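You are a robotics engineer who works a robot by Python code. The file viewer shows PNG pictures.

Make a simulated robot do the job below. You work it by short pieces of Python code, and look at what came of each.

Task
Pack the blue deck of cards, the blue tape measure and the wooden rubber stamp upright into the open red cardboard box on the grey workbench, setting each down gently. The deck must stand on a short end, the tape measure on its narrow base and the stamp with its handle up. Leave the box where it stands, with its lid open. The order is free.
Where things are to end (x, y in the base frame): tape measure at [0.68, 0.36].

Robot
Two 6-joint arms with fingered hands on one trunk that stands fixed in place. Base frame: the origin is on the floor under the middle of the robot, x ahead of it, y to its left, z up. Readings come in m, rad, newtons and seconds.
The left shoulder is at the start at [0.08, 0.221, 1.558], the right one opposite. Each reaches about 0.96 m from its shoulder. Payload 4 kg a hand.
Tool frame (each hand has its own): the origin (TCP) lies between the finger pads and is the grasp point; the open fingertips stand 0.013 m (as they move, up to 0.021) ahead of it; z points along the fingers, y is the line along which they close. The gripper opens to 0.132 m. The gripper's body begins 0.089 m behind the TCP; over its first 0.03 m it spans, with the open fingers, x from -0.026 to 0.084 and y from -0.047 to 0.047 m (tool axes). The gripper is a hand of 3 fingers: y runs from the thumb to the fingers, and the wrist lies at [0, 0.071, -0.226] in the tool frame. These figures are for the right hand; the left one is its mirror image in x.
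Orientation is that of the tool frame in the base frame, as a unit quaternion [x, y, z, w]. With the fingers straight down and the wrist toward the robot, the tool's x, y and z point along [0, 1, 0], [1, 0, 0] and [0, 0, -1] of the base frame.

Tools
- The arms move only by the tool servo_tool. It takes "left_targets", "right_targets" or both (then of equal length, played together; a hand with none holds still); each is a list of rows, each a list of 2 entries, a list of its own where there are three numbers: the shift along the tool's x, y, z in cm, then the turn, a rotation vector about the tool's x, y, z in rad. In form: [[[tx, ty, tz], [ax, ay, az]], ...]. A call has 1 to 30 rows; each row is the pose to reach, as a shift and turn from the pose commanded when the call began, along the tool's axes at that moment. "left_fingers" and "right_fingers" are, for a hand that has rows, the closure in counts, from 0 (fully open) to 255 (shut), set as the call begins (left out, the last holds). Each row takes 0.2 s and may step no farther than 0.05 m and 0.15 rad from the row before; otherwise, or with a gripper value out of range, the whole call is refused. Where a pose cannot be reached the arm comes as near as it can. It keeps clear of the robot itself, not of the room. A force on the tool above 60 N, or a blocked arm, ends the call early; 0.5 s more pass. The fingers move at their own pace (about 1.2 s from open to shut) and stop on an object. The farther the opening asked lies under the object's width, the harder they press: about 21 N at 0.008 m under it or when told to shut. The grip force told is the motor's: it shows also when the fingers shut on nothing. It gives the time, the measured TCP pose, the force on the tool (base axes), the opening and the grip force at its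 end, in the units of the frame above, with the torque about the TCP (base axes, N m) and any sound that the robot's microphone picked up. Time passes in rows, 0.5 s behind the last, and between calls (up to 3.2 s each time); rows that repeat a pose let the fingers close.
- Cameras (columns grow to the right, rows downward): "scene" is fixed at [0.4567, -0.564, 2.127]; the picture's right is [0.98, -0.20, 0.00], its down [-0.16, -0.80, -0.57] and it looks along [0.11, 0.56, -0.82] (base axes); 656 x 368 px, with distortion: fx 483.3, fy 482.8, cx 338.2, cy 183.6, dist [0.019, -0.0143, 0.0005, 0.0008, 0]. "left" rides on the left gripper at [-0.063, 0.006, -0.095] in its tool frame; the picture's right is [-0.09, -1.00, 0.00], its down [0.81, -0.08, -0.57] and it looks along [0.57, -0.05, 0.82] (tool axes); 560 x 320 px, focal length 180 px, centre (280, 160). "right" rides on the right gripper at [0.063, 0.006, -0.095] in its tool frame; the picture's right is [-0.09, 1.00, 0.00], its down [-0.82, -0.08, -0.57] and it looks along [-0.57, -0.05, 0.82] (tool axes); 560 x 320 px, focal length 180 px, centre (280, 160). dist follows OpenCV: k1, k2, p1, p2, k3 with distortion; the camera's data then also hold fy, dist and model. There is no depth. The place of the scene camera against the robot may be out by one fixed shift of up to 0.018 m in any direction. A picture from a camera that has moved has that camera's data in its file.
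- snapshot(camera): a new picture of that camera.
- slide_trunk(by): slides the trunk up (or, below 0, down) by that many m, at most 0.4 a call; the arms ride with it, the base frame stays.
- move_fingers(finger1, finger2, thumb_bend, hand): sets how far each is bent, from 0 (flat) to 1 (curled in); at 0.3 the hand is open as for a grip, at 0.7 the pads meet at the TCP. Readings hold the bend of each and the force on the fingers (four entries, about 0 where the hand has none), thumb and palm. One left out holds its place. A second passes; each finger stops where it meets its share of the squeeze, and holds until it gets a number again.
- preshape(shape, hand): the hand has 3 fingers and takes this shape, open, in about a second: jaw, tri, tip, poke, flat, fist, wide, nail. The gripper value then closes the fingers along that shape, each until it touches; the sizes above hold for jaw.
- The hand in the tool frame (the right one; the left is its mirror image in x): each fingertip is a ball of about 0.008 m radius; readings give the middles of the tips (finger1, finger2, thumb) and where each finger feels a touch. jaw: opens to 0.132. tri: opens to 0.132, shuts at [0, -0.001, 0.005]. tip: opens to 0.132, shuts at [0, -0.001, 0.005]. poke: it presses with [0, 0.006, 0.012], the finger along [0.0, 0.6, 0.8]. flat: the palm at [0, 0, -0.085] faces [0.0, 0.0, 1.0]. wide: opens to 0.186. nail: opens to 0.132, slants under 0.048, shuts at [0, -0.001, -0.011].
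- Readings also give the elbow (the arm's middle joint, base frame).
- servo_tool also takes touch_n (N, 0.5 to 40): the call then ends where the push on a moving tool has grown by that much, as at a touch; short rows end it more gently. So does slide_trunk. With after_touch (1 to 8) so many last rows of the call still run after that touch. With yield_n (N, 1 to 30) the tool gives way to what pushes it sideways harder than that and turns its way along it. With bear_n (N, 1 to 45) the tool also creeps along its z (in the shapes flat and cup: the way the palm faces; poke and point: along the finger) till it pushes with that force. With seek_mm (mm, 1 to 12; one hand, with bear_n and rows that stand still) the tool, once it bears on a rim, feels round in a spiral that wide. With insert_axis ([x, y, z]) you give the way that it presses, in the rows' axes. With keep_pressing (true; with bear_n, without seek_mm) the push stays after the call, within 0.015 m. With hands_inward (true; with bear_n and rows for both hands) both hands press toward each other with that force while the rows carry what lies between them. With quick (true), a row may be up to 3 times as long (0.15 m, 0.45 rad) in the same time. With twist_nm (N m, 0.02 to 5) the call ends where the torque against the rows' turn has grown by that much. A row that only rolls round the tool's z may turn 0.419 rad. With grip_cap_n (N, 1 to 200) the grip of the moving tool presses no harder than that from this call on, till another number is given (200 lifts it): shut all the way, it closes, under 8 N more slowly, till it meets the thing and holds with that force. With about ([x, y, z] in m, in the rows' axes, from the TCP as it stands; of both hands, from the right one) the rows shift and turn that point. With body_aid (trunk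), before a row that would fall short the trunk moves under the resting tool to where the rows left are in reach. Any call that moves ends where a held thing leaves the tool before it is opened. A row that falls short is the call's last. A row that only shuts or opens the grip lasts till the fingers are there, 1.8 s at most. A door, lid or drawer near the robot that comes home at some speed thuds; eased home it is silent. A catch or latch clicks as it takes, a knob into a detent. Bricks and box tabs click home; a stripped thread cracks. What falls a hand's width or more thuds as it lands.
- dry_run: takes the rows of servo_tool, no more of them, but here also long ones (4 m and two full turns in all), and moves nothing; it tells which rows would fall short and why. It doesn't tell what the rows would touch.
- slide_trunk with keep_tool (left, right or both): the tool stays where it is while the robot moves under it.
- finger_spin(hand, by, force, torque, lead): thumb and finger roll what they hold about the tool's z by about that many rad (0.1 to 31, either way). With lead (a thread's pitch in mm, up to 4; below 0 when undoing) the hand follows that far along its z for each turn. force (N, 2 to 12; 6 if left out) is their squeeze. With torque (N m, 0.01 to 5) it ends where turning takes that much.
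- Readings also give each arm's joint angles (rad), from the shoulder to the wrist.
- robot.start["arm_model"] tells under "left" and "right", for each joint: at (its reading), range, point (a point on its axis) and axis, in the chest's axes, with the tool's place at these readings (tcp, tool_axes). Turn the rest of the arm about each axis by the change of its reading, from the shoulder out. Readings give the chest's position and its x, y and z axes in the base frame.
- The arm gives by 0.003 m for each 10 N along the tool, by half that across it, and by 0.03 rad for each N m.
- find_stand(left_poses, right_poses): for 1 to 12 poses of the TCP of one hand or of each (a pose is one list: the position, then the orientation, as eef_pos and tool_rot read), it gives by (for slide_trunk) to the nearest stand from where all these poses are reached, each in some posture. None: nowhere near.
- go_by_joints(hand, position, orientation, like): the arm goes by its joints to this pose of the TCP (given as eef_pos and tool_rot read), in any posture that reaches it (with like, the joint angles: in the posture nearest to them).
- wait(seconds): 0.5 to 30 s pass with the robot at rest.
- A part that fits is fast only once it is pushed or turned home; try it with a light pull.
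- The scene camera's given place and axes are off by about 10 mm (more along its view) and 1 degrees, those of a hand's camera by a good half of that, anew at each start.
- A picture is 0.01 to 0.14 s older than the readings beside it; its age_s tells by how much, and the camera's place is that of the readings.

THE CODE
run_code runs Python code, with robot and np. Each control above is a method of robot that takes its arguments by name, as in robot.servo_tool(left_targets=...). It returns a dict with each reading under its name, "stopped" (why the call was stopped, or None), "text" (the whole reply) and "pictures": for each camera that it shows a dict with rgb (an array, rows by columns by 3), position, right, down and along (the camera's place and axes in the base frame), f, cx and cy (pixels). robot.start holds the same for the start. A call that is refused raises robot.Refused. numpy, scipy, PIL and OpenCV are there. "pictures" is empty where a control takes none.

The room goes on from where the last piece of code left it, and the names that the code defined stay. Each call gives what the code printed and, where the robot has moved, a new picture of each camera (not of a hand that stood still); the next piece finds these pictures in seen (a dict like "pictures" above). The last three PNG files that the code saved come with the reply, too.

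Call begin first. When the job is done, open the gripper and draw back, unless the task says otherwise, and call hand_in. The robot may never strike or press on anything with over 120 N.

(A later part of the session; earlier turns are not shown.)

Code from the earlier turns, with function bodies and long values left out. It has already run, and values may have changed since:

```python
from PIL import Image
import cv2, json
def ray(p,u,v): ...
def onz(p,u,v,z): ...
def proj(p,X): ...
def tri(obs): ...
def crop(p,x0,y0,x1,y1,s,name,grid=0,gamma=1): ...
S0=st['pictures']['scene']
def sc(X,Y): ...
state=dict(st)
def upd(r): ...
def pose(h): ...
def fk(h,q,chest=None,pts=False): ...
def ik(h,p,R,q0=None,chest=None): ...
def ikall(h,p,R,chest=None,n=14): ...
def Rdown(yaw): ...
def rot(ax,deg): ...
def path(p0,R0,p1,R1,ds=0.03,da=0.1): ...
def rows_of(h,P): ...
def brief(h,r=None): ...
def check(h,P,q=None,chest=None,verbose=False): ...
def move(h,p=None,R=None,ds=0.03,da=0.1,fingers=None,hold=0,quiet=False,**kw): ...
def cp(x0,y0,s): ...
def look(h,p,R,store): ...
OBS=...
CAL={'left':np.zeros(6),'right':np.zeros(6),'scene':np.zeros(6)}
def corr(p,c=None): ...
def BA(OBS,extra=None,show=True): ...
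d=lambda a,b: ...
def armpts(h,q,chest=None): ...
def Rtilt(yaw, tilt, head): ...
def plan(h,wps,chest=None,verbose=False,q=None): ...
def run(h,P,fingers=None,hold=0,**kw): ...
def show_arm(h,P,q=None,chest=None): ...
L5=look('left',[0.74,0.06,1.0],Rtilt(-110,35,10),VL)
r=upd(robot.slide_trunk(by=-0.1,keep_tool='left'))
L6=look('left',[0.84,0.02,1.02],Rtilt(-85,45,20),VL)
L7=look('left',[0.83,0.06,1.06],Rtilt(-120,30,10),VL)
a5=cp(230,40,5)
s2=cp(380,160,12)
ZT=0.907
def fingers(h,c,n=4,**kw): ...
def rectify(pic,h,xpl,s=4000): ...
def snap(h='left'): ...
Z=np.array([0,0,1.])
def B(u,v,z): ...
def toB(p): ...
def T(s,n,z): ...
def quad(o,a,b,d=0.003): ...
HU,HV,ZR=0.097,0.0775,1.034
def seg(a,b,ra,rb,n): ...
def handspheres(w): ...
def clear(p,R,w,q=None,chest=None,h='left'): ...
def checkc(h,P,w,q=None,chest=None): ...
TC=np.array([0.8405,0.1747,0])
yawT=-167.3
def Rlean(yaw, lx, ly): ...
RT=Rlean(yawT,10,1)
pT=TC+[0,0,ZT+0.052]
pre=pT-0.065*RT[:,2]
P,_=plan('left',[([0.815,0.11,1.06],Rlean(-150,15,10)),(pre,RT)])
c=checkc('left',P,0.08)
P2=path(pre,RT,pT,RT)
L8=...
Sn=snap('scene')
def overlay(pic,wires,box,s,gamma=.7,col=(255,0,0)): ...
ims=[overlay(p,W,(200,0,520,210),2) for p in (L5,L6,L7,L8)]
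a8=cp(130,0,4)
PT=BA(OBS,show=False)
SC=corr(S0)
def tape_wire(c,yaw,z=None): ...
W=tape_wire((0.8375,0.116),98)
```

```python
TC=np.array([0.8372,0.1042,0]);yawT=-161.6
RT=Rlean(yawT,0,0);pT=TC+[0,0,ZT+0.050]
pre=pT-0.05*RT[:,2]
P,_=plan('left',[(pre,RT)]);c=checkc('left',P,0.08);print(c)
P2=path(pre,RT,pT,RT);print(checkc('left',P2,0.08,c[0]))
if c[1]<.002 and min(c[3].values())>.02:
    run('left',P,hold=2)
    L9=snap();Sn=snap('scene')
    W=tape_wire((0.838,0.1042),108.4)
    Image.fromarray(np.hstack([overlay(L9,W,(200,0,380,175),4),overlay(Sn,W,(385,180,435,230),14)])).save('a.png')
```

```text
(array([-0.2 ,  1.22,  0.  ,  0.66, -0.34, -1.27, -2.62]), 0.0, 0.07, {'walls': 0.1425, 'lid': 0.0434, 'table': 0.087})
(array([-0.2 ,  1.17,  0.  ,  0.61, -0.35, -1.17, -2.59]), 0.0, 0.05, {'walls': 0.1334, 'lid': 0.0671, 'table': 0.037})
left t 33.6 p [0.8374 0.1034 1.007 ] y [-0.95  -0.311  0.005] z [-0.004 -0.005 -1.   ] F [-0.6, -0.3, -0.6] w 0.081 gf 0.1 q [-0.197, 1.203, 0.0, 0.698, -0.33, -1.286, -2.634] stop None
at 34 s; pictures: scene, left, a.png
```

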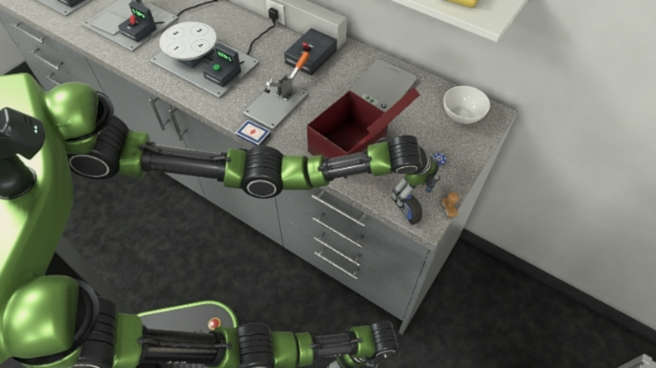

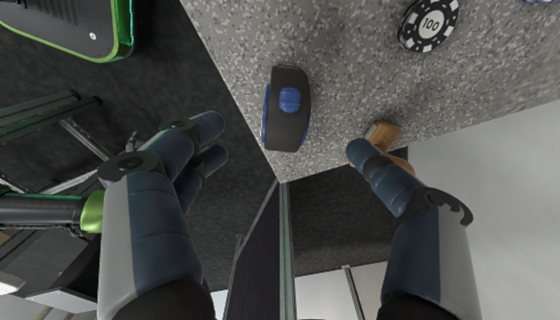

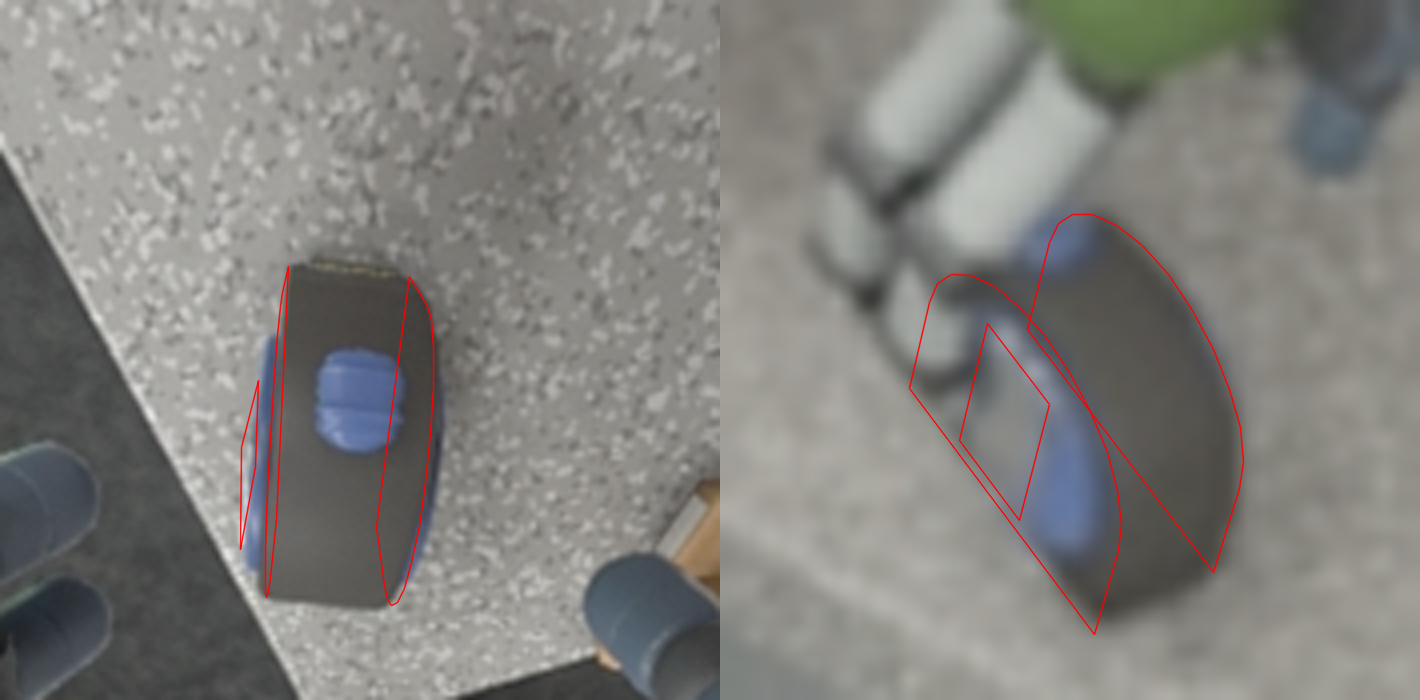

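```python
move('left',pT,RT,ds=0.01,hold=2,touch_n=5)
L10=snap()
Image.fromarray(overlay(L10,W,(150,20,420,260),4)).save('a.png')
```

```text
left t 36.2 p [0.8367 0.1041 0.958 ] y [-0.948 -0.32   0.002] z [-0.003  0.002 -1.   ] F [-0.8, 1.0, 1.5] w 0.081 gf 0.0 q [-0.201, 1.155, 0.0, 0.649, -0.356, -1.199, -2.592] stop None
at 36 s; pictures: scene, left, a.png
```

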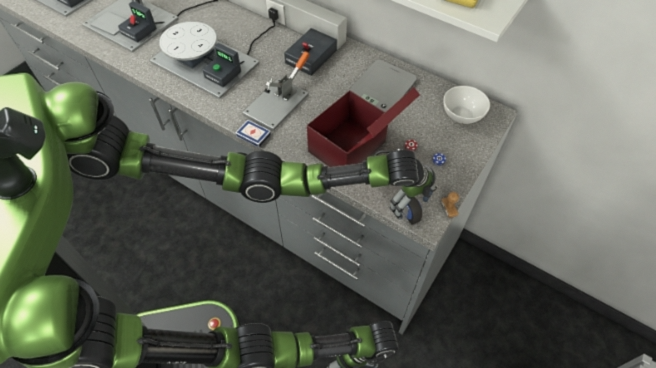

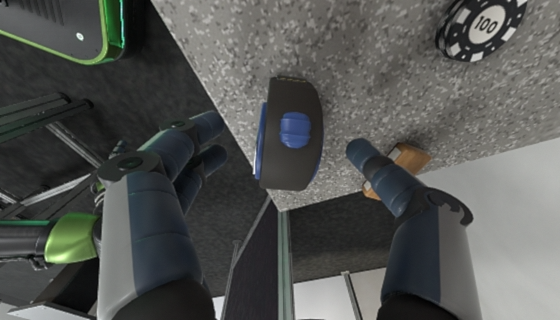

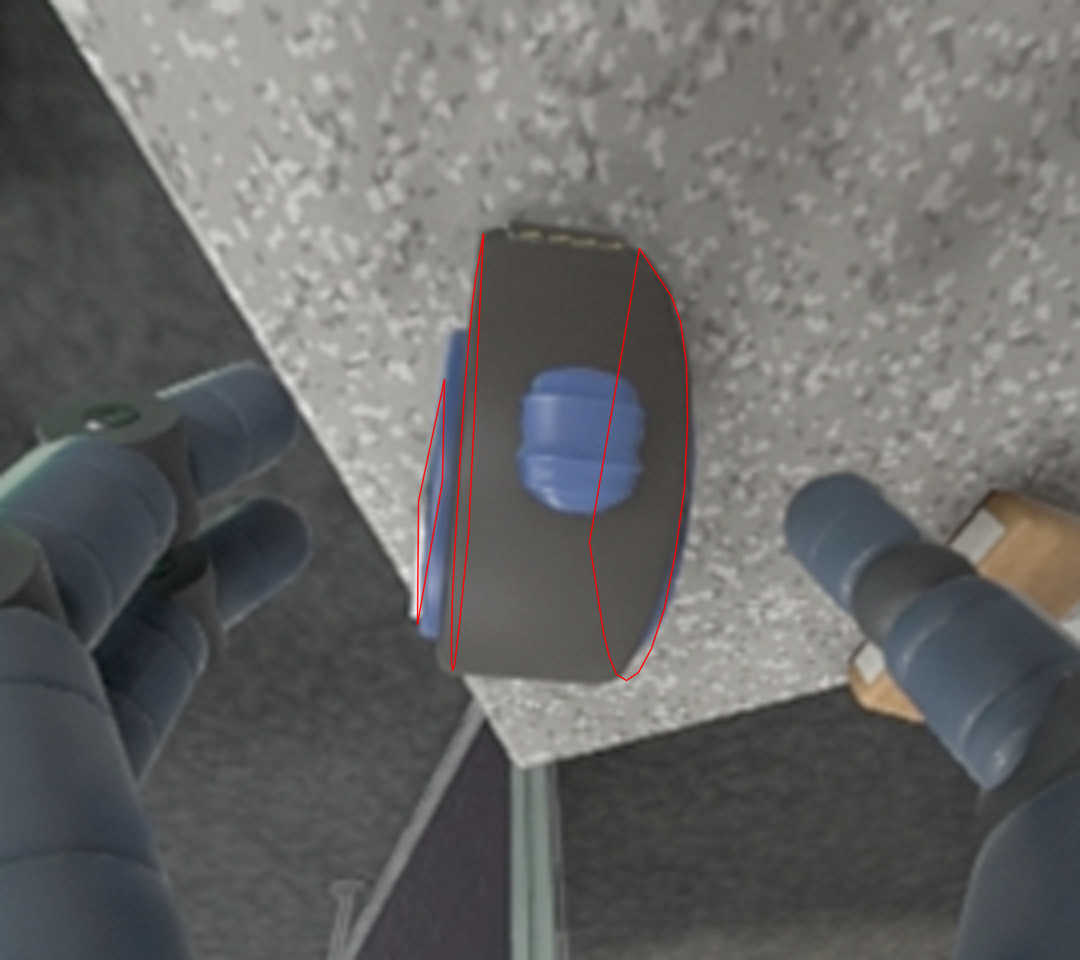

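```python
fingers('left',155,n=3)
fingers('left',255,n=6,grip_cap_n=6)
fingers('left',255,n=4,grip_cap_n=20)
L11=snap();brief('left')
Image.fromarray(overlay(L11,W,(150,20,420,260),4)).save('a.png')
```

```text
155 w 0.0518 gf 0.1 [[-0.012, 0.035, 0.0047], [0.0117, 0.0348, 0.0046], [-0.0006, -0.0347, 0.0036]] [0.0, 0.0, 0.0, 0.1, 0.0, 0.1] F [0.9, 0.4, -0.3] None
255 w 0.0281 gf 5.8 [[-0.0117, 0.0228, 0.0055], [0.0117, 0.0236, 0.0045], [0.0003, -0.0219, 0.0041]] [2.8, 2.8, 0.0, 0.0, 5.9, 0.1] F [0.2, 0.5, -0.8] None
255 w 0.0288 gf 19.4 [[-0.0121, 0.022, 0.0054], [0.0118, 0.0228, 0.0043], [0.0002, -0.0202, 0.0021]] [9.5, 9.4, 0.0, 0.2, 18.9, 0.0] F [-0.7, 0.4, -0.7] None
left t 40.7 p [0.8366 0.1041 0.9575] y [-0.948 -0.318  0.005] z [-0.006  0.002 -1.   ] F [-0.7, 0.4, -0.7] w 0.0288 gf 19.4 q [-0.201, 1.155, 0.0, 0.648, -0.356, -1.199, -2.594] stop None
at 41 s; pictures: scene, left, a.png
```

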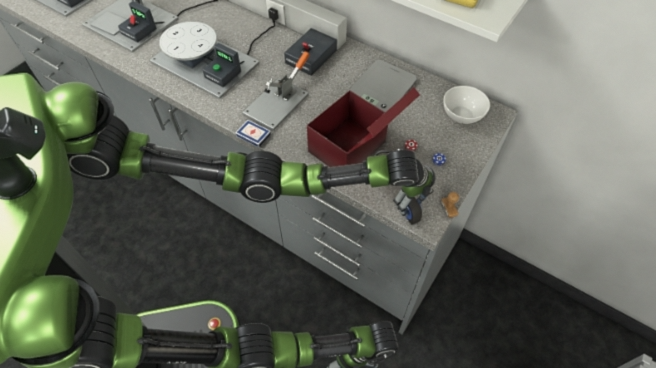

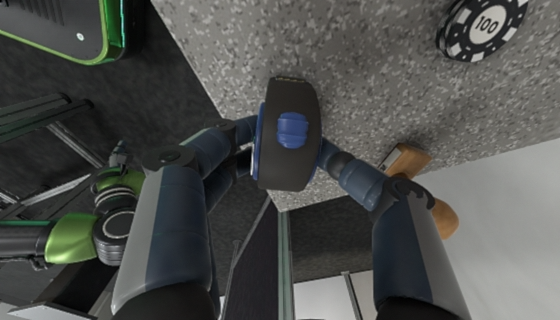

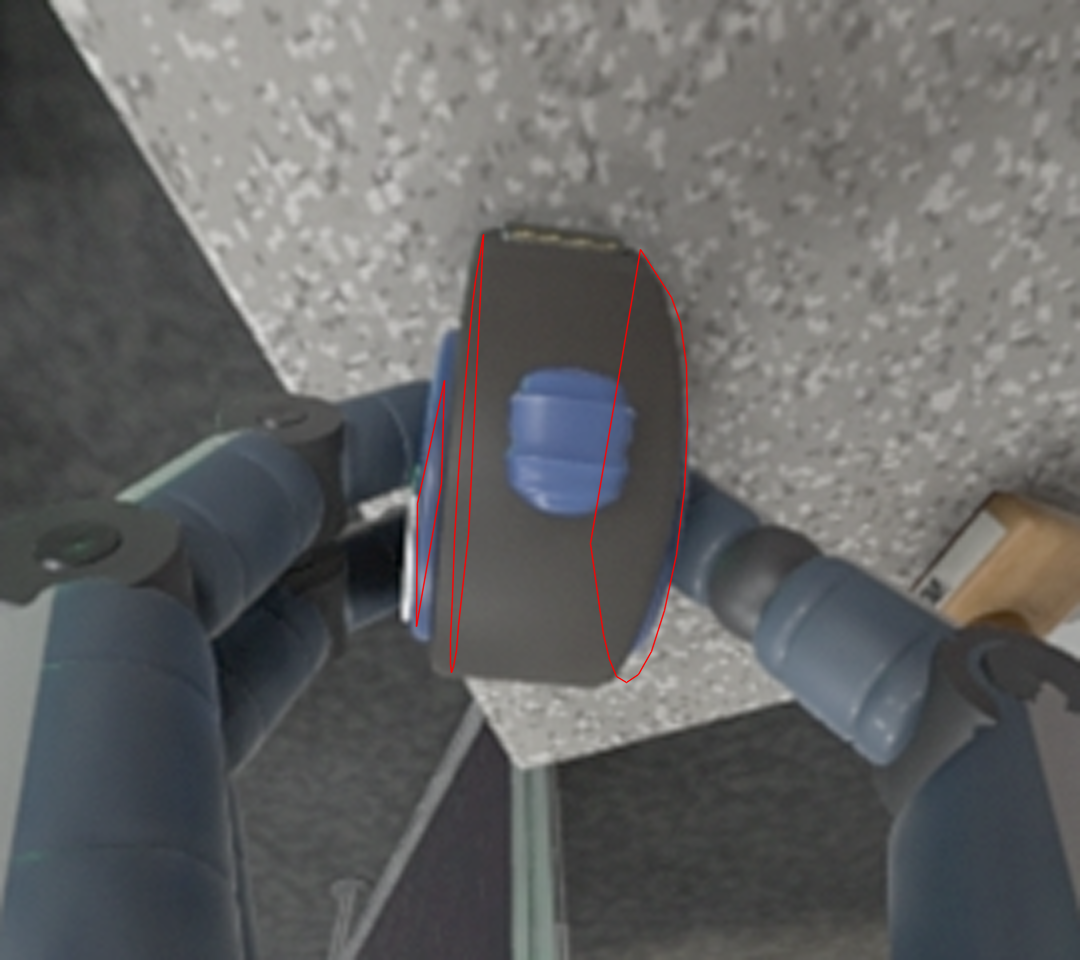

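```python
pg,Rg=pose('left');hT=pg[2]-ZT
move('left',pg+[0,0,0.04],Rg,ds=0.008,hold=3)
ch=np.array(state['chest position'])
yawB=127.6
for cz in (1.3,1.4,1.5,1.56):
    for z in (1.115,0.96):
        p=np.array([0.68,0.36,z]);c=np.array([ch[0],ch[1],cz])
        q,e=ik('left',p,Rdown(yawB),[0.3,0.8,0,1,0.7,-1.5,1.9],c);print(cz,z,q.round(2),round(e,4),{k:round(v,3) for k,v in clear(p,Rdown(yawB),0.03,q,c).items()},armpts('left',q,c)['elbow'])
```

```text
left t 42.6 p [0.8361 0.1045 0.9974] y [-0.948 -0.32   0.002] z [-0.003  0.002 -1.   ] F [0.2, -0.6, -2.4] w 0.0287 gf 20.0 q [-0.201, 1.189, 0.0, 0.702, -0.347, -1.278, -2.623] stop None
1.3 1.115 [ 0.34  0.96  0.    1.43  0.74 -2.01  2.35] 0.0009 {'walls': 0.079, 'lid': 0.074, 'table': 0.17} [0.3913 0.3295 1.1156]
1.3 0.96 [ 0.34  0.72  0.    1.39  0.68 -1.79  2.15] 0.0 {'walls': 0.016, 'lid': 0.026, 'table': 0.04} [0.3414 0.3118 1.0433]
1.4 1.115 [ 0.34  0.79  0.    1.43  0.7  -1.88  2.22] 0.0 {'walls': 0.079, 'lid': 0.074, 'table': 0.195} [0.3584 0.3178 1.164 ]
1.4 0.96 [ 0.34  0.63  0.    1.25  0.66 -1.61  2.  ] 0.0 {'walls': 0.016, 'lid': 0.026, 'table': 0.04} [0.3185 0.3037 1.1194]
1.5 1.115 [ 0.34  0.67  0.    1.34  0.67 -1.71  2.09] 0.0 {'walls': 0.079, 'lid': 0.074, 'table': 0.195} [0.3295 0.3076 1.2303]
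1.5 0.96 [ 0.34  0.61  0.    0.99  0.67 -1.39  1.83] 0.0 {'walls': 0.016, 'lid': 0.026, 'table': 0.04} [0.3136 0.3019 1.2148]
1.56 1.115 [ 0.34  0.63  0.    1.24  0.66 -1.6   2.  ] 0.0 {'walls': 0.079, 'lid': 0.074, 'table': 0.195} [0.3177 0.3034 1.2786]
1.56 0.96 [ 0.34  0.66  0.    0.72  0.71 -1.22  1.69] 0.0 {'walls': 0.016, 'lid': 0.026, 'table': 0.04} [0.327  0.3066 1.2877]
at 43 s; pictures: scene, left
```

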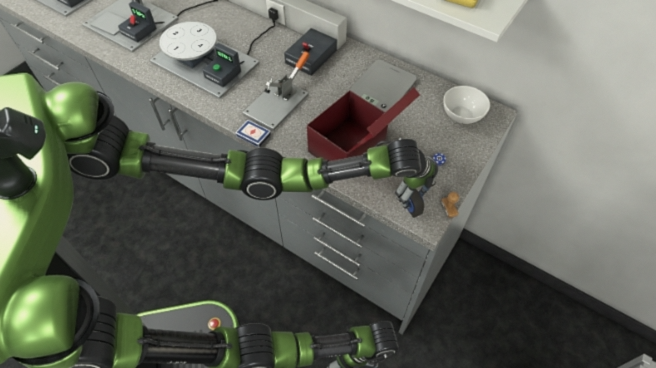

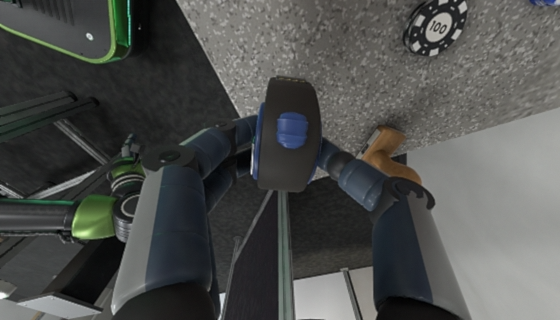

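```python
P,_=plan('left',[([0.76,0.05,1.01],Rdown(-150)),([0.60,0.10,1.02],Rtilt(-130,5,0))]);c=checkc('left',P,0.03);print(c)
if c[1]<.002 and min(c[3].values())>.03:
    run('left',P)
    r=upd(robot.slide_trunk(by=0.12,keep_tool='left'));brief('left',r)
    r=upd(robot.slide_trunk(by=0.12));brief('left',r);print(state['chest position'])
```

```text
(array([-0.37,  0.64,  0.  ,  1.88, -0.78, -2.01, -2.41]), 0.0044, 0.17, {'walls': 0.1318, 'lid': 0.0691, 'table': 0.0805})
at 43 s; pictures: none, as the robot has not moved
```

```python
P,_=plan('left',[([0.76,0.05,1.01],Rdown(-150)),([0.62,0.09,1.02],Rtilt(-135,12,0))]);c=checkc('left',P,0.03);print(c)
if c[1]<.002 and min(c[3].values())>.03:
    run('left',P)
    r=upd(robot.slide_trunk(by=0.12,keep_tool='left'));brief('left',r)
    r=upd(robot.slide_trunk(by=0.12));brief('left',r);print(state['chest position'])
```

```text
(array([-0.39,  0.61,  0.  ,  1.9 , -0.75, -1.88, -2.39]), 0.0, 0.21, {'walls': 0.139, 'lid': 0.0691, 'table': 0.0805})
left t 45.9 p [0.6199 0.0909 1.0209] y [-0.698 -0.7   -0.149] z [ 0.21  -0.002 -0.978] F [-0.4, 0.7, -3.6] w 0.0287 gf 20.0 q [-0.386, 0.609, 0.0, 1.92, -0.745, -1.88, -2.4] stop None
left t 48.4 p [0.6202 0.0896 1.02  ] y [-0.698 -0.7   -0.149] z [ 0.21  -0.002 -0.978] F [-0.3, -0.7, -1.9] w 0.029 gf 20.1 q [-0.386, 0.405, 0.0, 1.838, -0.705, -1.665, -2.208] stop None
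left t 50.5 p [0.6212 0.0902 1.1386] y [-0.698 -0.7   -0.148] z [ 0.209 -0.001 -0.978] F [-0.1, -0.3, -2.3] w 0.029 gf 20.1 q [-0.386, 0.405, 0.0, 1.838, -0.705, -1.665, -2.208] stop None
[0.0051, -0.0006, 1.4968]
at 50 s; pictures: scene, right, left
```

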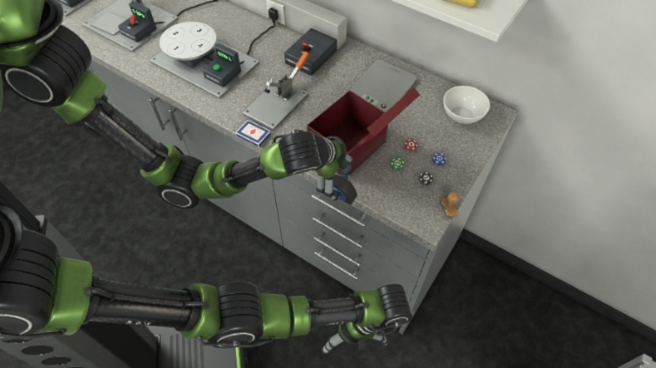

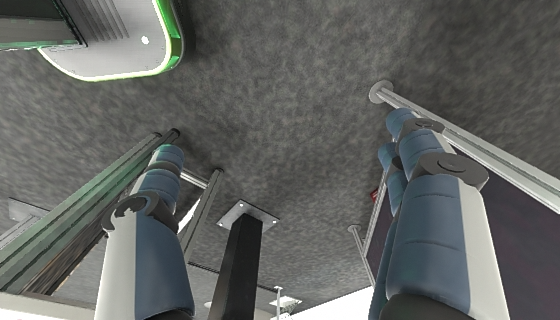

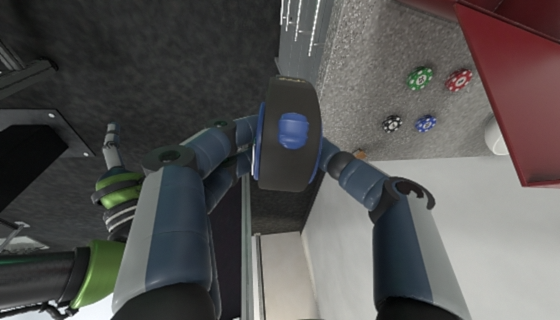

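```python
def yawround(p0,p1,y0,y1,t0,t1,tmax,n=56,head=10):
    P=[]
    for k in range(1,n+1):
        f=k/n;y=y0+(y1-y0)*f
        t=max(t0+(t1-t0)*f,tmax*max(0,np.cos(np.radians((y-head)*0.65))))
        P.append((np.array(p0)+(np.array(p1)-np.array(p0))*f,Rtilt(y,t,head)))
    return P
for tm in (35,45,55):
    P,_=plan('left',[([0.58,0.24,1.13],Rtilt(-135,12,10))])
    P+=yawround([0.58,0.24,1.13],[0.58,0.36,1.13],-135,127.6,12,10,tm)
    print(tm,checkc('left',P,0.03))
```

```text
35 (array([ 0.43,  0.37,  0.  ,  1.89,  0.74, -1.81,  2.09]), 0.084, 0.09, {'walls': 0.0841, 'lid': 0.0823, 'table': 0.198})
45 (array([ 0.43,  0.36,  0.  ,  1.89,  0.75, -1.8 ,  2.09]), 0.0418, 0.09, {'walls': 0.0837, 'lid': 0.0823, 'table': 0.1953})
55 (array([ 0.43,  0.34,  0.  ,  1.92,  0.75, -1.77,  2.06]), 0.0, 0.09, {'walls': 0.0826, 'lid': 0.0823, 'table': 0.1933})
at 50 s; pictures: none, as the robot has not moved
```

```python
for i in range(0,len(P),24):
    print(robot.dry_run(left_targets=rows_of('left',P[i:i+24]))['text'][:200])
    r=run('left',P[i:i+24])
    if r['stopped'] or np.linalg.norm(pose('left')[0]-P[min(i+23,len(P)-1)][0])>0.01: break
```

```text
every row is in reach
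left fingertips at the last pose, as now bent (base frame): [[0.586, 0.255, 1.128], [0.599, 0.269, 1.142], [0.569, 0.296, 1.122]]
left t 55.9 p [0.5792 0.2807 1.1305] y [ 0.512 -0.793  0.329] z [ 0.664  0.122 -0.738] F [-0.3, 0.1, -2.2] w 0.0284 gf 20.1 q [-0.063, 0.152, 0.0, 2.114, -0.728, -1.967, -0.979] stop None
every row is in reach
left fingertips at the last pose, as now bent (base frame): [[0.595, 0.341, 1.144], [0.58, 0.354, 1.13], [0.575, 0.31, 1.118]]
left t 61.9 p [0.5793 0.3295 1.1306] y [0.289 0.851 0.439] z [ 0.708  0.119 -0.696] F [-0.4, -0.1, -2.1] w 0.0284 gf 19.9 q [0.375, 0.15, 0.0, 2.107, 0.644, -1.969, 0.827] stop None
every row is in reach
left fingertips at the last pose, as now bent (base frame): [[0.576, 0.383, 1.126], [0.557, 0.369, 1.121], [0.593, 0.342, 1.128]]
left t 65.2 p [0.5787 0.3596 1.1307] y [-0.6    0.793 -0.103] z [ 0.22   0.039 -0.975] F [0.8, -0.5, -3.1] w 0.0284 gf 20.5 q [0.429, 0.325, 0.0, 1.944, 0.749, -1.773, 2.075] stop None
at 65 s; pictures: scene, left
```

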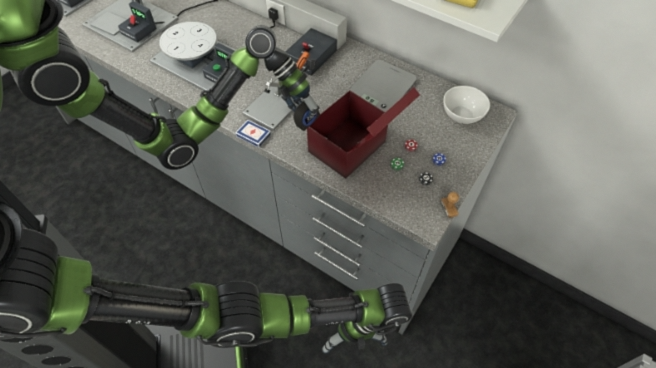

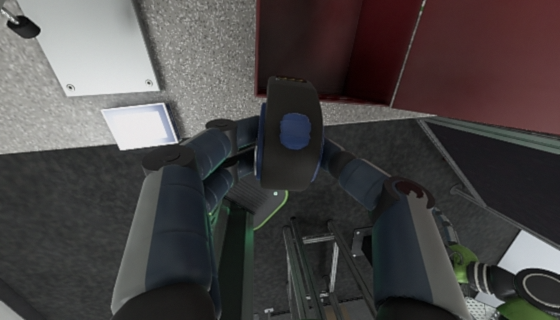

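```python
RB=Rdown(yawB)
P,_=plan('left',[([0.68,0.36,1.115],RB)]);c=checkc('left',P,0.03);print(c)
run('left',P,hold=2)
def box_wire():
    c=[(-HU,-HV),(-HU,HV),(HU,HV),(HU,-HV),(-HU,-HV)]
    def dens(a,b): return np.linspace(a,b,2)
    W=[np.array([B(u,v,z) for u,v in c]) for z in (ZT,ZR)]+[np.array([B(u,v,ZT),B(u,v,ZR)]) for u,v in c[:4]]
    return W
def overlay(pic,wires,box,s,gamma=.7,col=(255,255,0)):
    x0,y0,x1,y1=box;im=cv2.resize((255*(pic['rgb'][y0:y1,x0:x1]/255.)**gamma).astype(np.uint8),None,fx=s,fy=s,interpolation=cv2.INTER_CUBIC)
    pc=corr(pic)
    for w in wires:
        for a,b in zip(w[:-1],w[1:]):
            X=np.linspace(a,b,12);X=X[(X-pc['position'])@pc['along']>0.02]
            if len(X)<2: continue
            uv=(proj(pc,X)-(x0,y0)+.5)*s-.5
            cv2.polylines(im,[np.round(uv).astype(np.int32)],False,col,1,cv2.LINE_AA)
    return im
def held_tape():
    p,R=pose('left');W0=tape_wire((0.8368,0.1040),108.4)
    return [p+((w-pg)@Rg)@R.T for w in W0]
L12=snap()
Image.fromarray(overlay(L12,box_wire()+held_tape(),(0,0,560,320),2.5,.6)).save('a.png')
```

```text
(array([ 0.34,  0.67,  0.  ,  1.34,  0.67, -1.72,  2.09]), 0.0, 0.17, {'walls': 0.0735, 'lid': 0.074, 'table': 0.195})
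left t 66.8 p [0.6787 0.3604 1.1124] y [-0.613  0.79   0.002] z [ 0.004  0.006 -1.   ] F [0.3, 0.0, -2.4] w 0.0285 gf 20.0 q [0.337, 0.658, 0.0, 1.372, 0.663, -1.723, 2.098] stop None
at 67 s; pictures: scene, left, a.png
```

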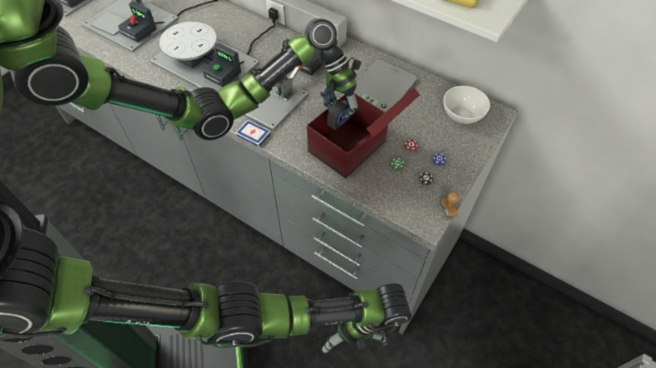

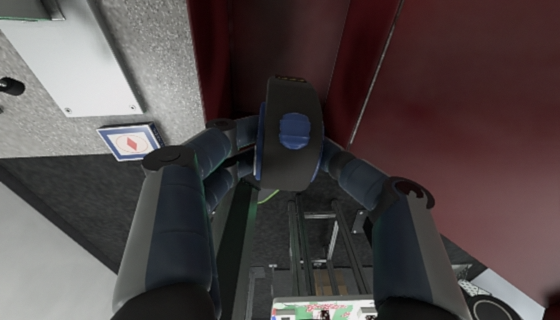

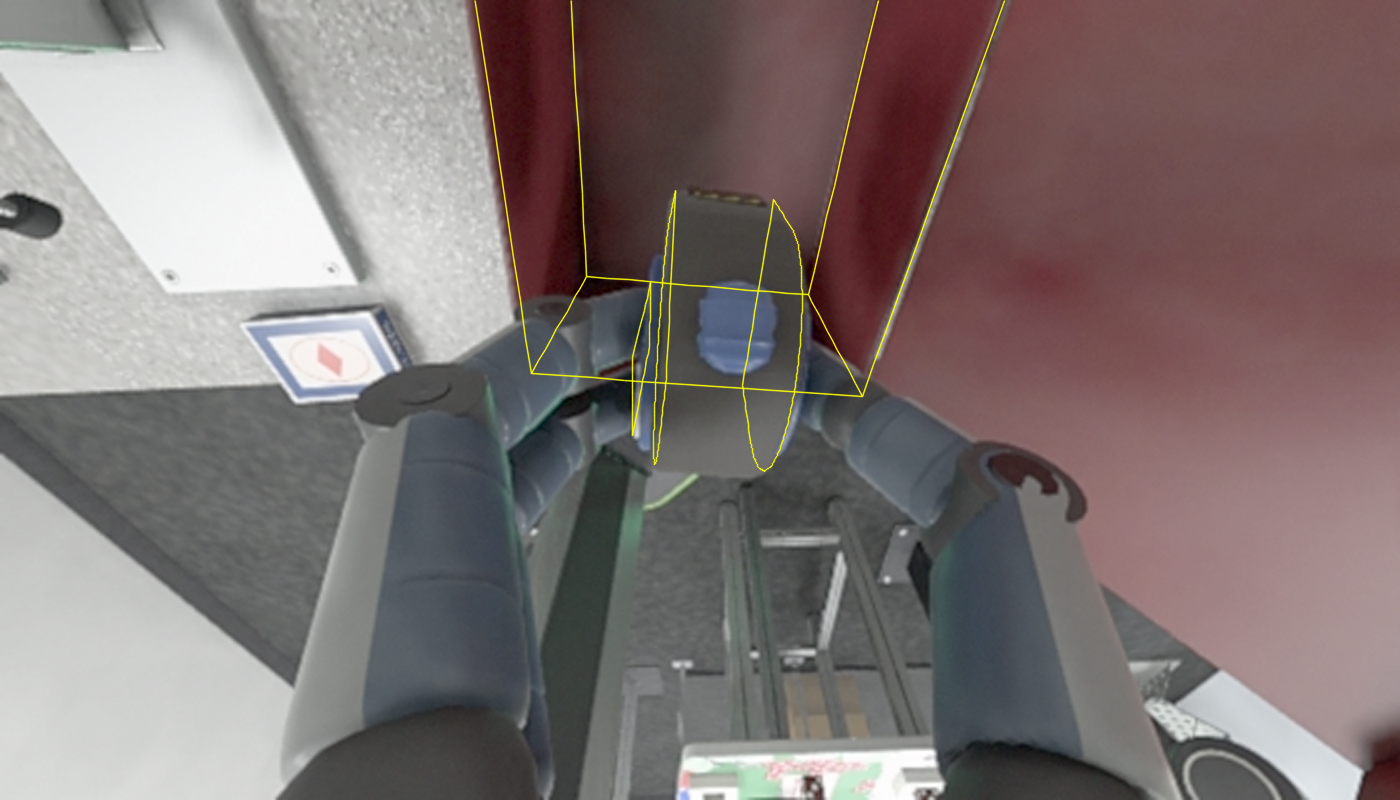

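```python
pB=np.array([0.6805,0.3598,0])
move('left',pB+[0,0,1.06],RB,ds=0.015,hold=1)
move('left',pB+[0,0,ZT+hT+0.014],RB,ds=0.01,hold=3,touch_n=3)
L13=snap()
Image.fromarray(overlay(L13,box_wire()+held_tape(),(0,0,560,320),2.5,.5)).save('a.png')
```

```text
left t 68.0 p [0.6812 0.3595 1.0613] y [-0.613  0.79  -0.002] z [-0.002 -0.005 -1.   ] F [0.1, -0.7, -3.0] w 0.0285 gf 20.2 q [0.339, 0.628, 0.0, 1.267, 0.663, -1.62, 2.021] stop None
left t 72.4 p [0.6804 0.359  0.972 ] y [-0.605  0.797  0.002] z [-0.001  0.002 -1.   ] F [-0.3, -0.4, -2.1] w 0.0285 gf 19.9 q [0.337, 0.599, 0.0, 1.058, 0.663, -1.436, 1.868] stop None
at 72 s; pictures: scene, left, a.png
```

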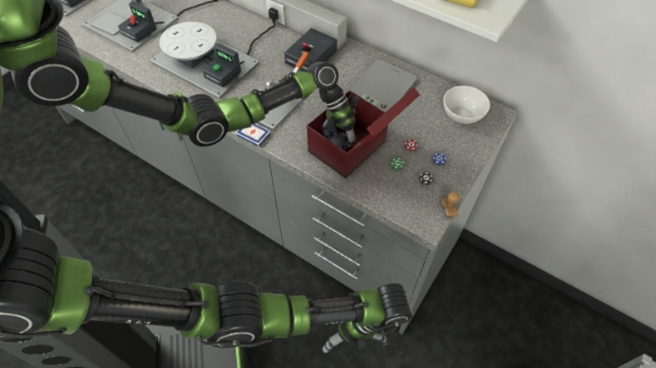

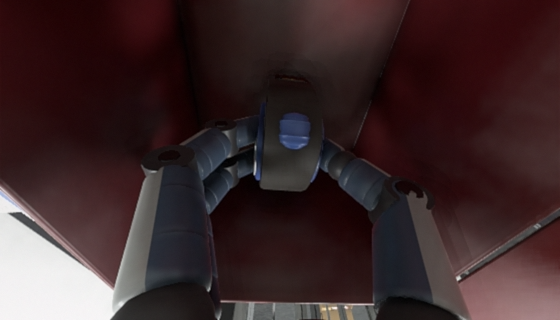

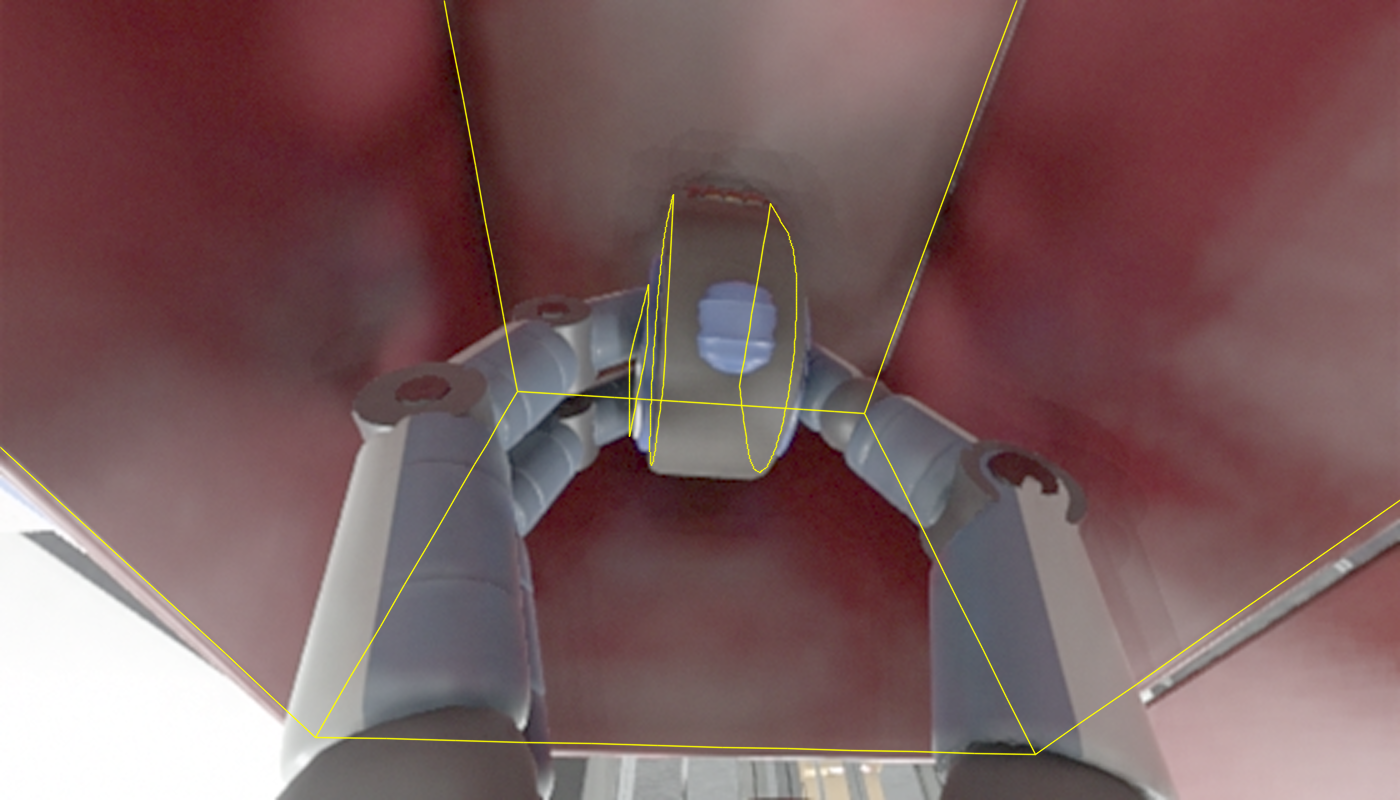

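```python
r=move('left',pB+[0,0,ZT+hT-0.004],RB,ds=0.001,touch_n=3)
print(r['text'][:400])
r=upd(robot.wait(seconds=1));brief('left',r)
```

```text
left t 75.7 p [0.6817 0.3602 0.9612] y [-0.605  0.797  0.003] z [-0.003  0.001 -1.   ] F [-0.2, 0.4, -1.3] w 0.0285 gf 20.0 q [0.337, 0.604, 0.0, 1.016, 0.667, -1.408, 1.845] stop stopped in row 14 (left hand): the force on the tool changed by as much as was asked; the commanded pose now lies on the row's line, as far along as the tool got
time: 75.7
left_eef_pos: [0.6817, 0.3602, 0.9612]
left_tool_rot: [-0.319, 0.948, 0.001, -0.001]
left_force: [-0.2, 0.4, -1.3]
left_torque: [0.0, -0.01, -0.03]
left_gripper_width: 0.0285
left_finger_force: 20.0
left_shape: jaw
left_bend: [0.62, 0.62, 0.62]
left_finger forces: [9.5, 9.6, 0.1, 0.0, 18.7, 0.0]
left_fingertips: [[-0.012, 0.0209, 0.004], [0.0124, 0.0227, 0.0031], [0.0002, -0.0213, 0.004
left t 76.7 p [0.6817 0.3602 0.9612] y [-0.605  0.797  0.003] z [-0.003  0.001 -1.   ] F [-0.4, 0.7, -1.3] w 0.0285 gf 19.8 q [0.337, 0.604, 0.0, 1.016, 0.667, -1.408, 1.845] stop None
at 77 s; pictures: scene, left
```

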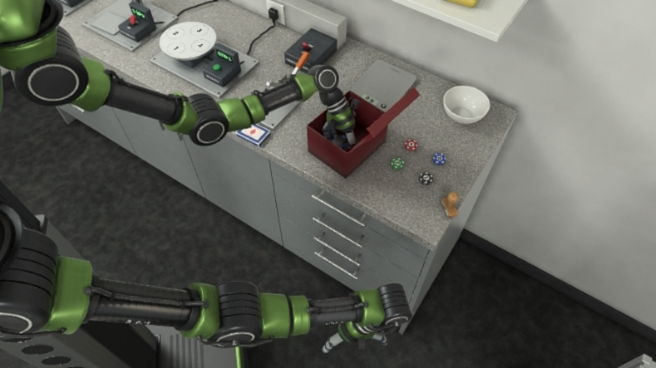

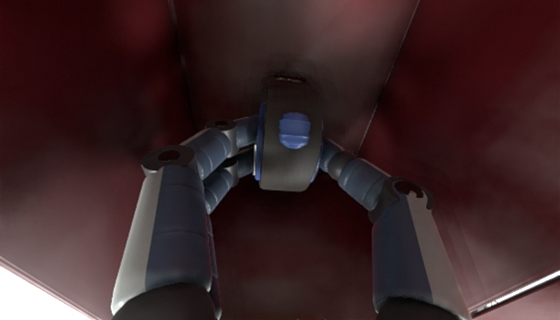

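```python
r=upd(robot.servo_tool(left_targets=[[[0,0,0.06],[0,0,0]]]*4));brief('left',r)
fingers('left',255,n=3,grip_cap_n=5)
fingers('left',163,n=5)
p,R=pose('left')
move('left',p+[0,0,0.04],RB,ds=0.008,touch_n=4)
L14=snap()
move('left',[0.68,0.36,1.10],RB,ds=0.015,hold=2)
L15=snap()
W=tape_wire((0.681,0.360),37.6,ZT+.003)
Image.fromarray(np.vstack([overlay(x,box_wire()+W,(0,0,560,320),2,.5) for x in (L14,L15)])).save('a.png')
```

```text
left t 77.5 p [0.6818 0.3602 0.9611] y [-0.605  0.797  0.002] z [-0.001  0.002 -1.   ] F [-0.7, 0.6, -0.3] w 0.0285 gf 19.9 q [0.337, 0.606, 0.0, 1.014, 0.668, -1.407, 1.843] stop None
255 w 0.0289 gf 5.2 [[-0.0118, 0.0235, 0.0057], [0.0117, 0.0241, 0.0046], [-0.0006, -0.0226, 0.0037]] [3.4, 2.6, 0.0, 0.1, 5.9, 0.0] F [-0.6, 0.9, 0.5] None
163 w 0.0472 gf 0.1 [[-0.0133, 0.0312, 0.0049], [0.0121, 0.0324, 0.0052], [-0.0002, -0.0324, 0.0039]] [0.0, 0.0, 0.0, 0.0, 0.1, 0.1] F [0.4, 0.2, -0.5] None
left t 83.0 p [0.6807 0.3605 1.0016] y [-0.612  0.791  0.003] z [-0.003  0.001 -1.   ] F [0.1, -0.2, -0.1] w 0.0476 gf 0.1 q [0.337, 0.602, 0.0, 1.134, 0.656, -1.496, 1.923] stop None
left t 84.9 p [0.6787 0.3601 1.0991] y [-0.612  0.791  0.003] z [-0.003  0.001 -1.   ] F [-1.0, -0.4, -1.1] w 0.0476 gf 0.1 q [0.339, 0.649, 0.0, 1.342, 0.661, -1.698, 2.079] stop None
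at 85 s; pictures: scene, left, a.png
```

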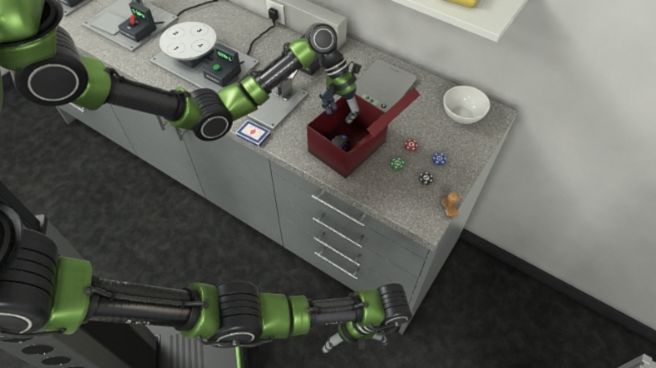

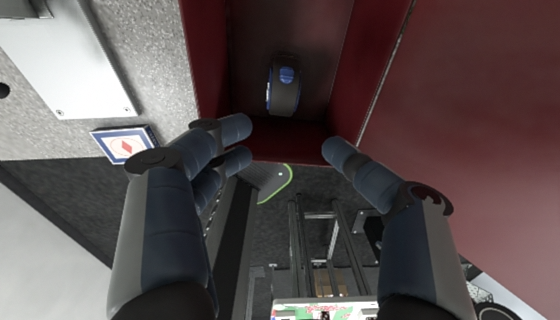

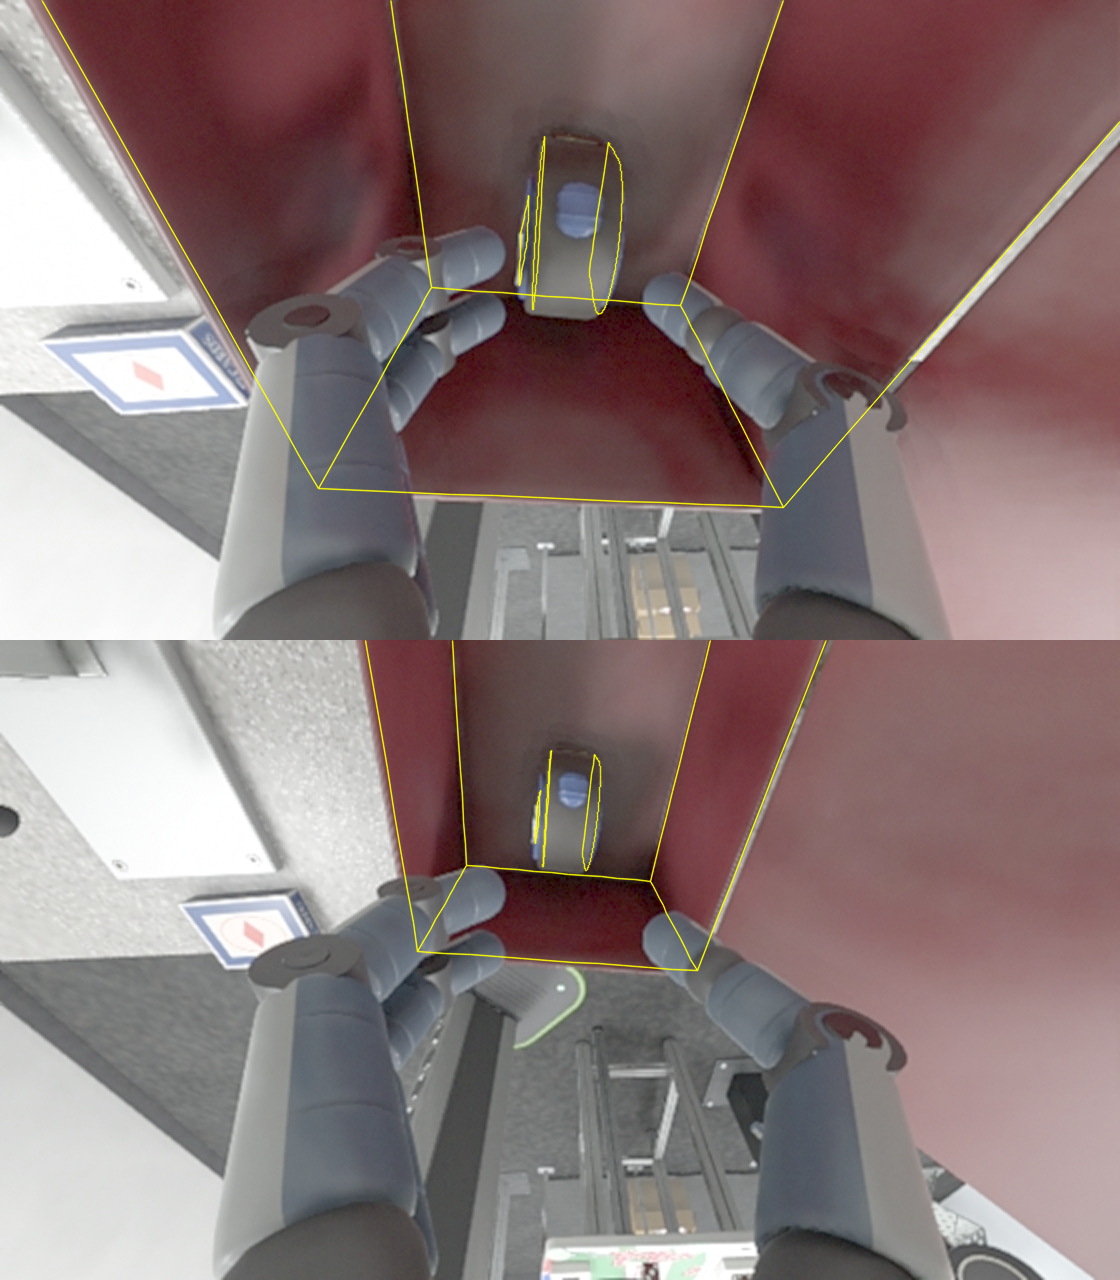

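```python
KN=PT['knob'].copy();ch=np.array(state['chest position'])
for nm,pic,rpx in(('L8',L8,62/4),('L7',L7,55/5),('L6',L6,45/4)):
    pc=corr(pic);print(nm,rpx/180*((KN-pc['position'])@pc['along']))
for cz in (1.25,1.2,1.15):
  for yaw in (80,100,120):
    for tilt in (50,60,70):
        c=np.array([ch[0],ch[1],cz]);R=Rtilt(yaw,tilt,-5)
        q,e=ik('left',KN,R,[-.1,1,0,.7,1,-.9,0.9],c)
        if e<.002: print(cz,yaw,tilt,q.round(2),{k:round(v,3) for k,v in clear(KN,R,0.06,q,c).items()},armpts('left',q,c)['elbow'])
```

```text
L8 0.017871478521607732
L7 0.015908412967555262
L6 0.01577918186950936
1.25 80 60 [-0.05  1.08  0.    0.55  0.96 -0.95  0.73] {'walls': 0.044, 'lid': 0.005, 'table': 0.044} [0.4288 0.2038 1.1056]
1.25 80 70 [-0.05  0.97  0.    0.66  1.08 -0.86  0.55] {'walls': 0.03, 'lid': 0.018, 'table': 0.044} [0.4112 0.205  1.0688]
1.25 100 50 [-0.05  1.14  0.    0.46  1.03 -0.85  1.05] {'walls': 0.054, 'lid': 0.001, 'table': 0.034} [0.4369 0.2022 1.1272]
1.25 100 60 [-0.05  1.    0.    0.65  1.15 -0.79  0.89] {'walls': 0.035, 'lid': 0.014, 'table': 0.033} [0.4162 0.2036 1.0784]
1.25 100 70 [-0.05  0.93  0.    0.68  1.37 -0.72  0.59] {'walls': 0.032, 'lid': 0.027, 'table': 0.032} [0.4033 0.2045 1.0551]
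1.25 120 50 [-0.07  1.03  0.    0.64  1.09 -0.66  1.32] {'walls': 0.05, 'lid': 0.017, 'table': 0.027} [0.421  0.1981 1.0889]
1.25 120 60 [-0.07  0.93  0.    0.72  1.34 -0.59  1.02] {'walls': 0.041, 'lid': 0.03, 'table': 0.024} [0.4044 0.1994 1.0576]
1.25 120 70 [-0.07  0.89  0.    0.69  1.72 -0.58  0.57] {'walls': 0.04, 'lid': 0.043, 'table': 0.023} [0.396 0.2   1.044]
1.2 80 50 [-0.05  1.3   0.    0.33  0.86 -1.05  0.9 ] {'walls': 0.064, 'lid': -0.008, 'table': 0.044} [0.4521 0.2022 1.1363]
1.2 80 60 [-0.05  1.08  0.    0.69  0.89 -1.03  0.87] {'walls': 0.037, 'lid': 0.009, 'table': 0.044} [0.4296 0.2038 1.0575]
1.2 80 70 [-0.05  0.97  0.    0.8   0.98 -0.93  0.7 ] {'walls': 0.029, 'lid': 0.021, 'table': 0.044} [0.4122 0.205  1.0206]
1.2 100 50 [-0.05  1.14  0.    0.61  0.93 -0.93  1.21] {'walls': 0.045, 'lid': 0.005, 'table': 0.034} [0.4367 0.2022 1.0764]
1.2 100 60 [-0.05  1.01  0.    0.78  1.03 -0.85  1.06] {'walls': 0.033, 'lid': 0.018, 'table': 0.033} [0.4177 0.2036 1.0314]
1.2 100 70 [-0.05  0.93  0.    0.83  1.22 -0.76  0.8 ] {'walls': 0.031, 'lid': 0.031, 'table': 0.032} [0.4031 0.2046 1.0049]
1.2 120 50 [-0.07  1.04  0.    0.75  0.95 -0.73  1.5 ] {'walls': 0.045, 'lid': 0.02, 'table': 0.027} [0.4232 0.198  1.0436]
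1.2 120 60 [-0.07  0.94  0.    0.84  1.15 -0.64  1.24] {'walls': 0.04, 'lid': 0.033, 'table': 0.024} [0.4062 0.1993 1.0105]
1.2 120 70 [-0.07  0.88  0.    0.84  1.48 -0.58  0.85] {'walls': 0.04, 'lid': 0.047, 'table': 0.023} [0.3945 0.2002 0.9917]
1.15 80 50 [-0.05  1.31  0.    0.45  0.81 -1.14  1.01] {'walls': 0.052, 'lid': -0.003, 'table': 0.044} [0.4528 0.2022 1.0906]
1.15 80 60 [-0.05  1.12  0.    0.76  0.84 -1.1   0.96] {'walls': 0.033, 'lid': 0.012, 'table': 0.044} [0.4347 0.2036 1.0208]
1.15 80 70 [-0.05  1.01  0.    0.88  0.92 -1.    0.82] {'walls': 0.029, 'lid': 0.024, 'table': 0.044} [0.418  0.2047 0.9818]
1.15 100 50 [-0.05  1.17  0.    0.68  0.87 -1.    1.31] {'walls': 0.04, 'lid': 0.008, 'table': 0.034} [0.4411 0.202  1.04  ]
1.15 100 60 [-0.05  1.04  0.    0.85  0.96 -0.91  1.18] {'walls': 0.032, 'lid': 0.02, 'table': 0.033} [0.4236 0.2033 0.9937]
1.15 100 70 [-0.05  0.95  0.    0.92  1.11 -0.81  0.96] {'walls': 0.031, 'lid': 0.033, 'table': 0.032} [0.4084 0.2043 0.964 ]
1.15 120 50 [-0.07  1.08  0.    0.82  0.87 -0.79  1.62] {'walls': 0.042, 'lid': 0.023, 'table': 0.027} [0.4293 0.1976 1.0077]
1.15 120 60 [-0.07  0.98  0.    0.92  1.02 -0.69  1.41] {'walls': 0.04, 'lid': 0.034, 'table': 0.024} [0.4125 0.1989 0.9719]
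1.15 120 70 [-0.07  0.91  0.    0.95  1.3  -0.6   1.07] {'walls': 0.04, 'lid': 0.048, 'table': 0.023} [0.3992 0.1999 0.949 ]
at 85 s; pictures: none, as the robot has not moved
```

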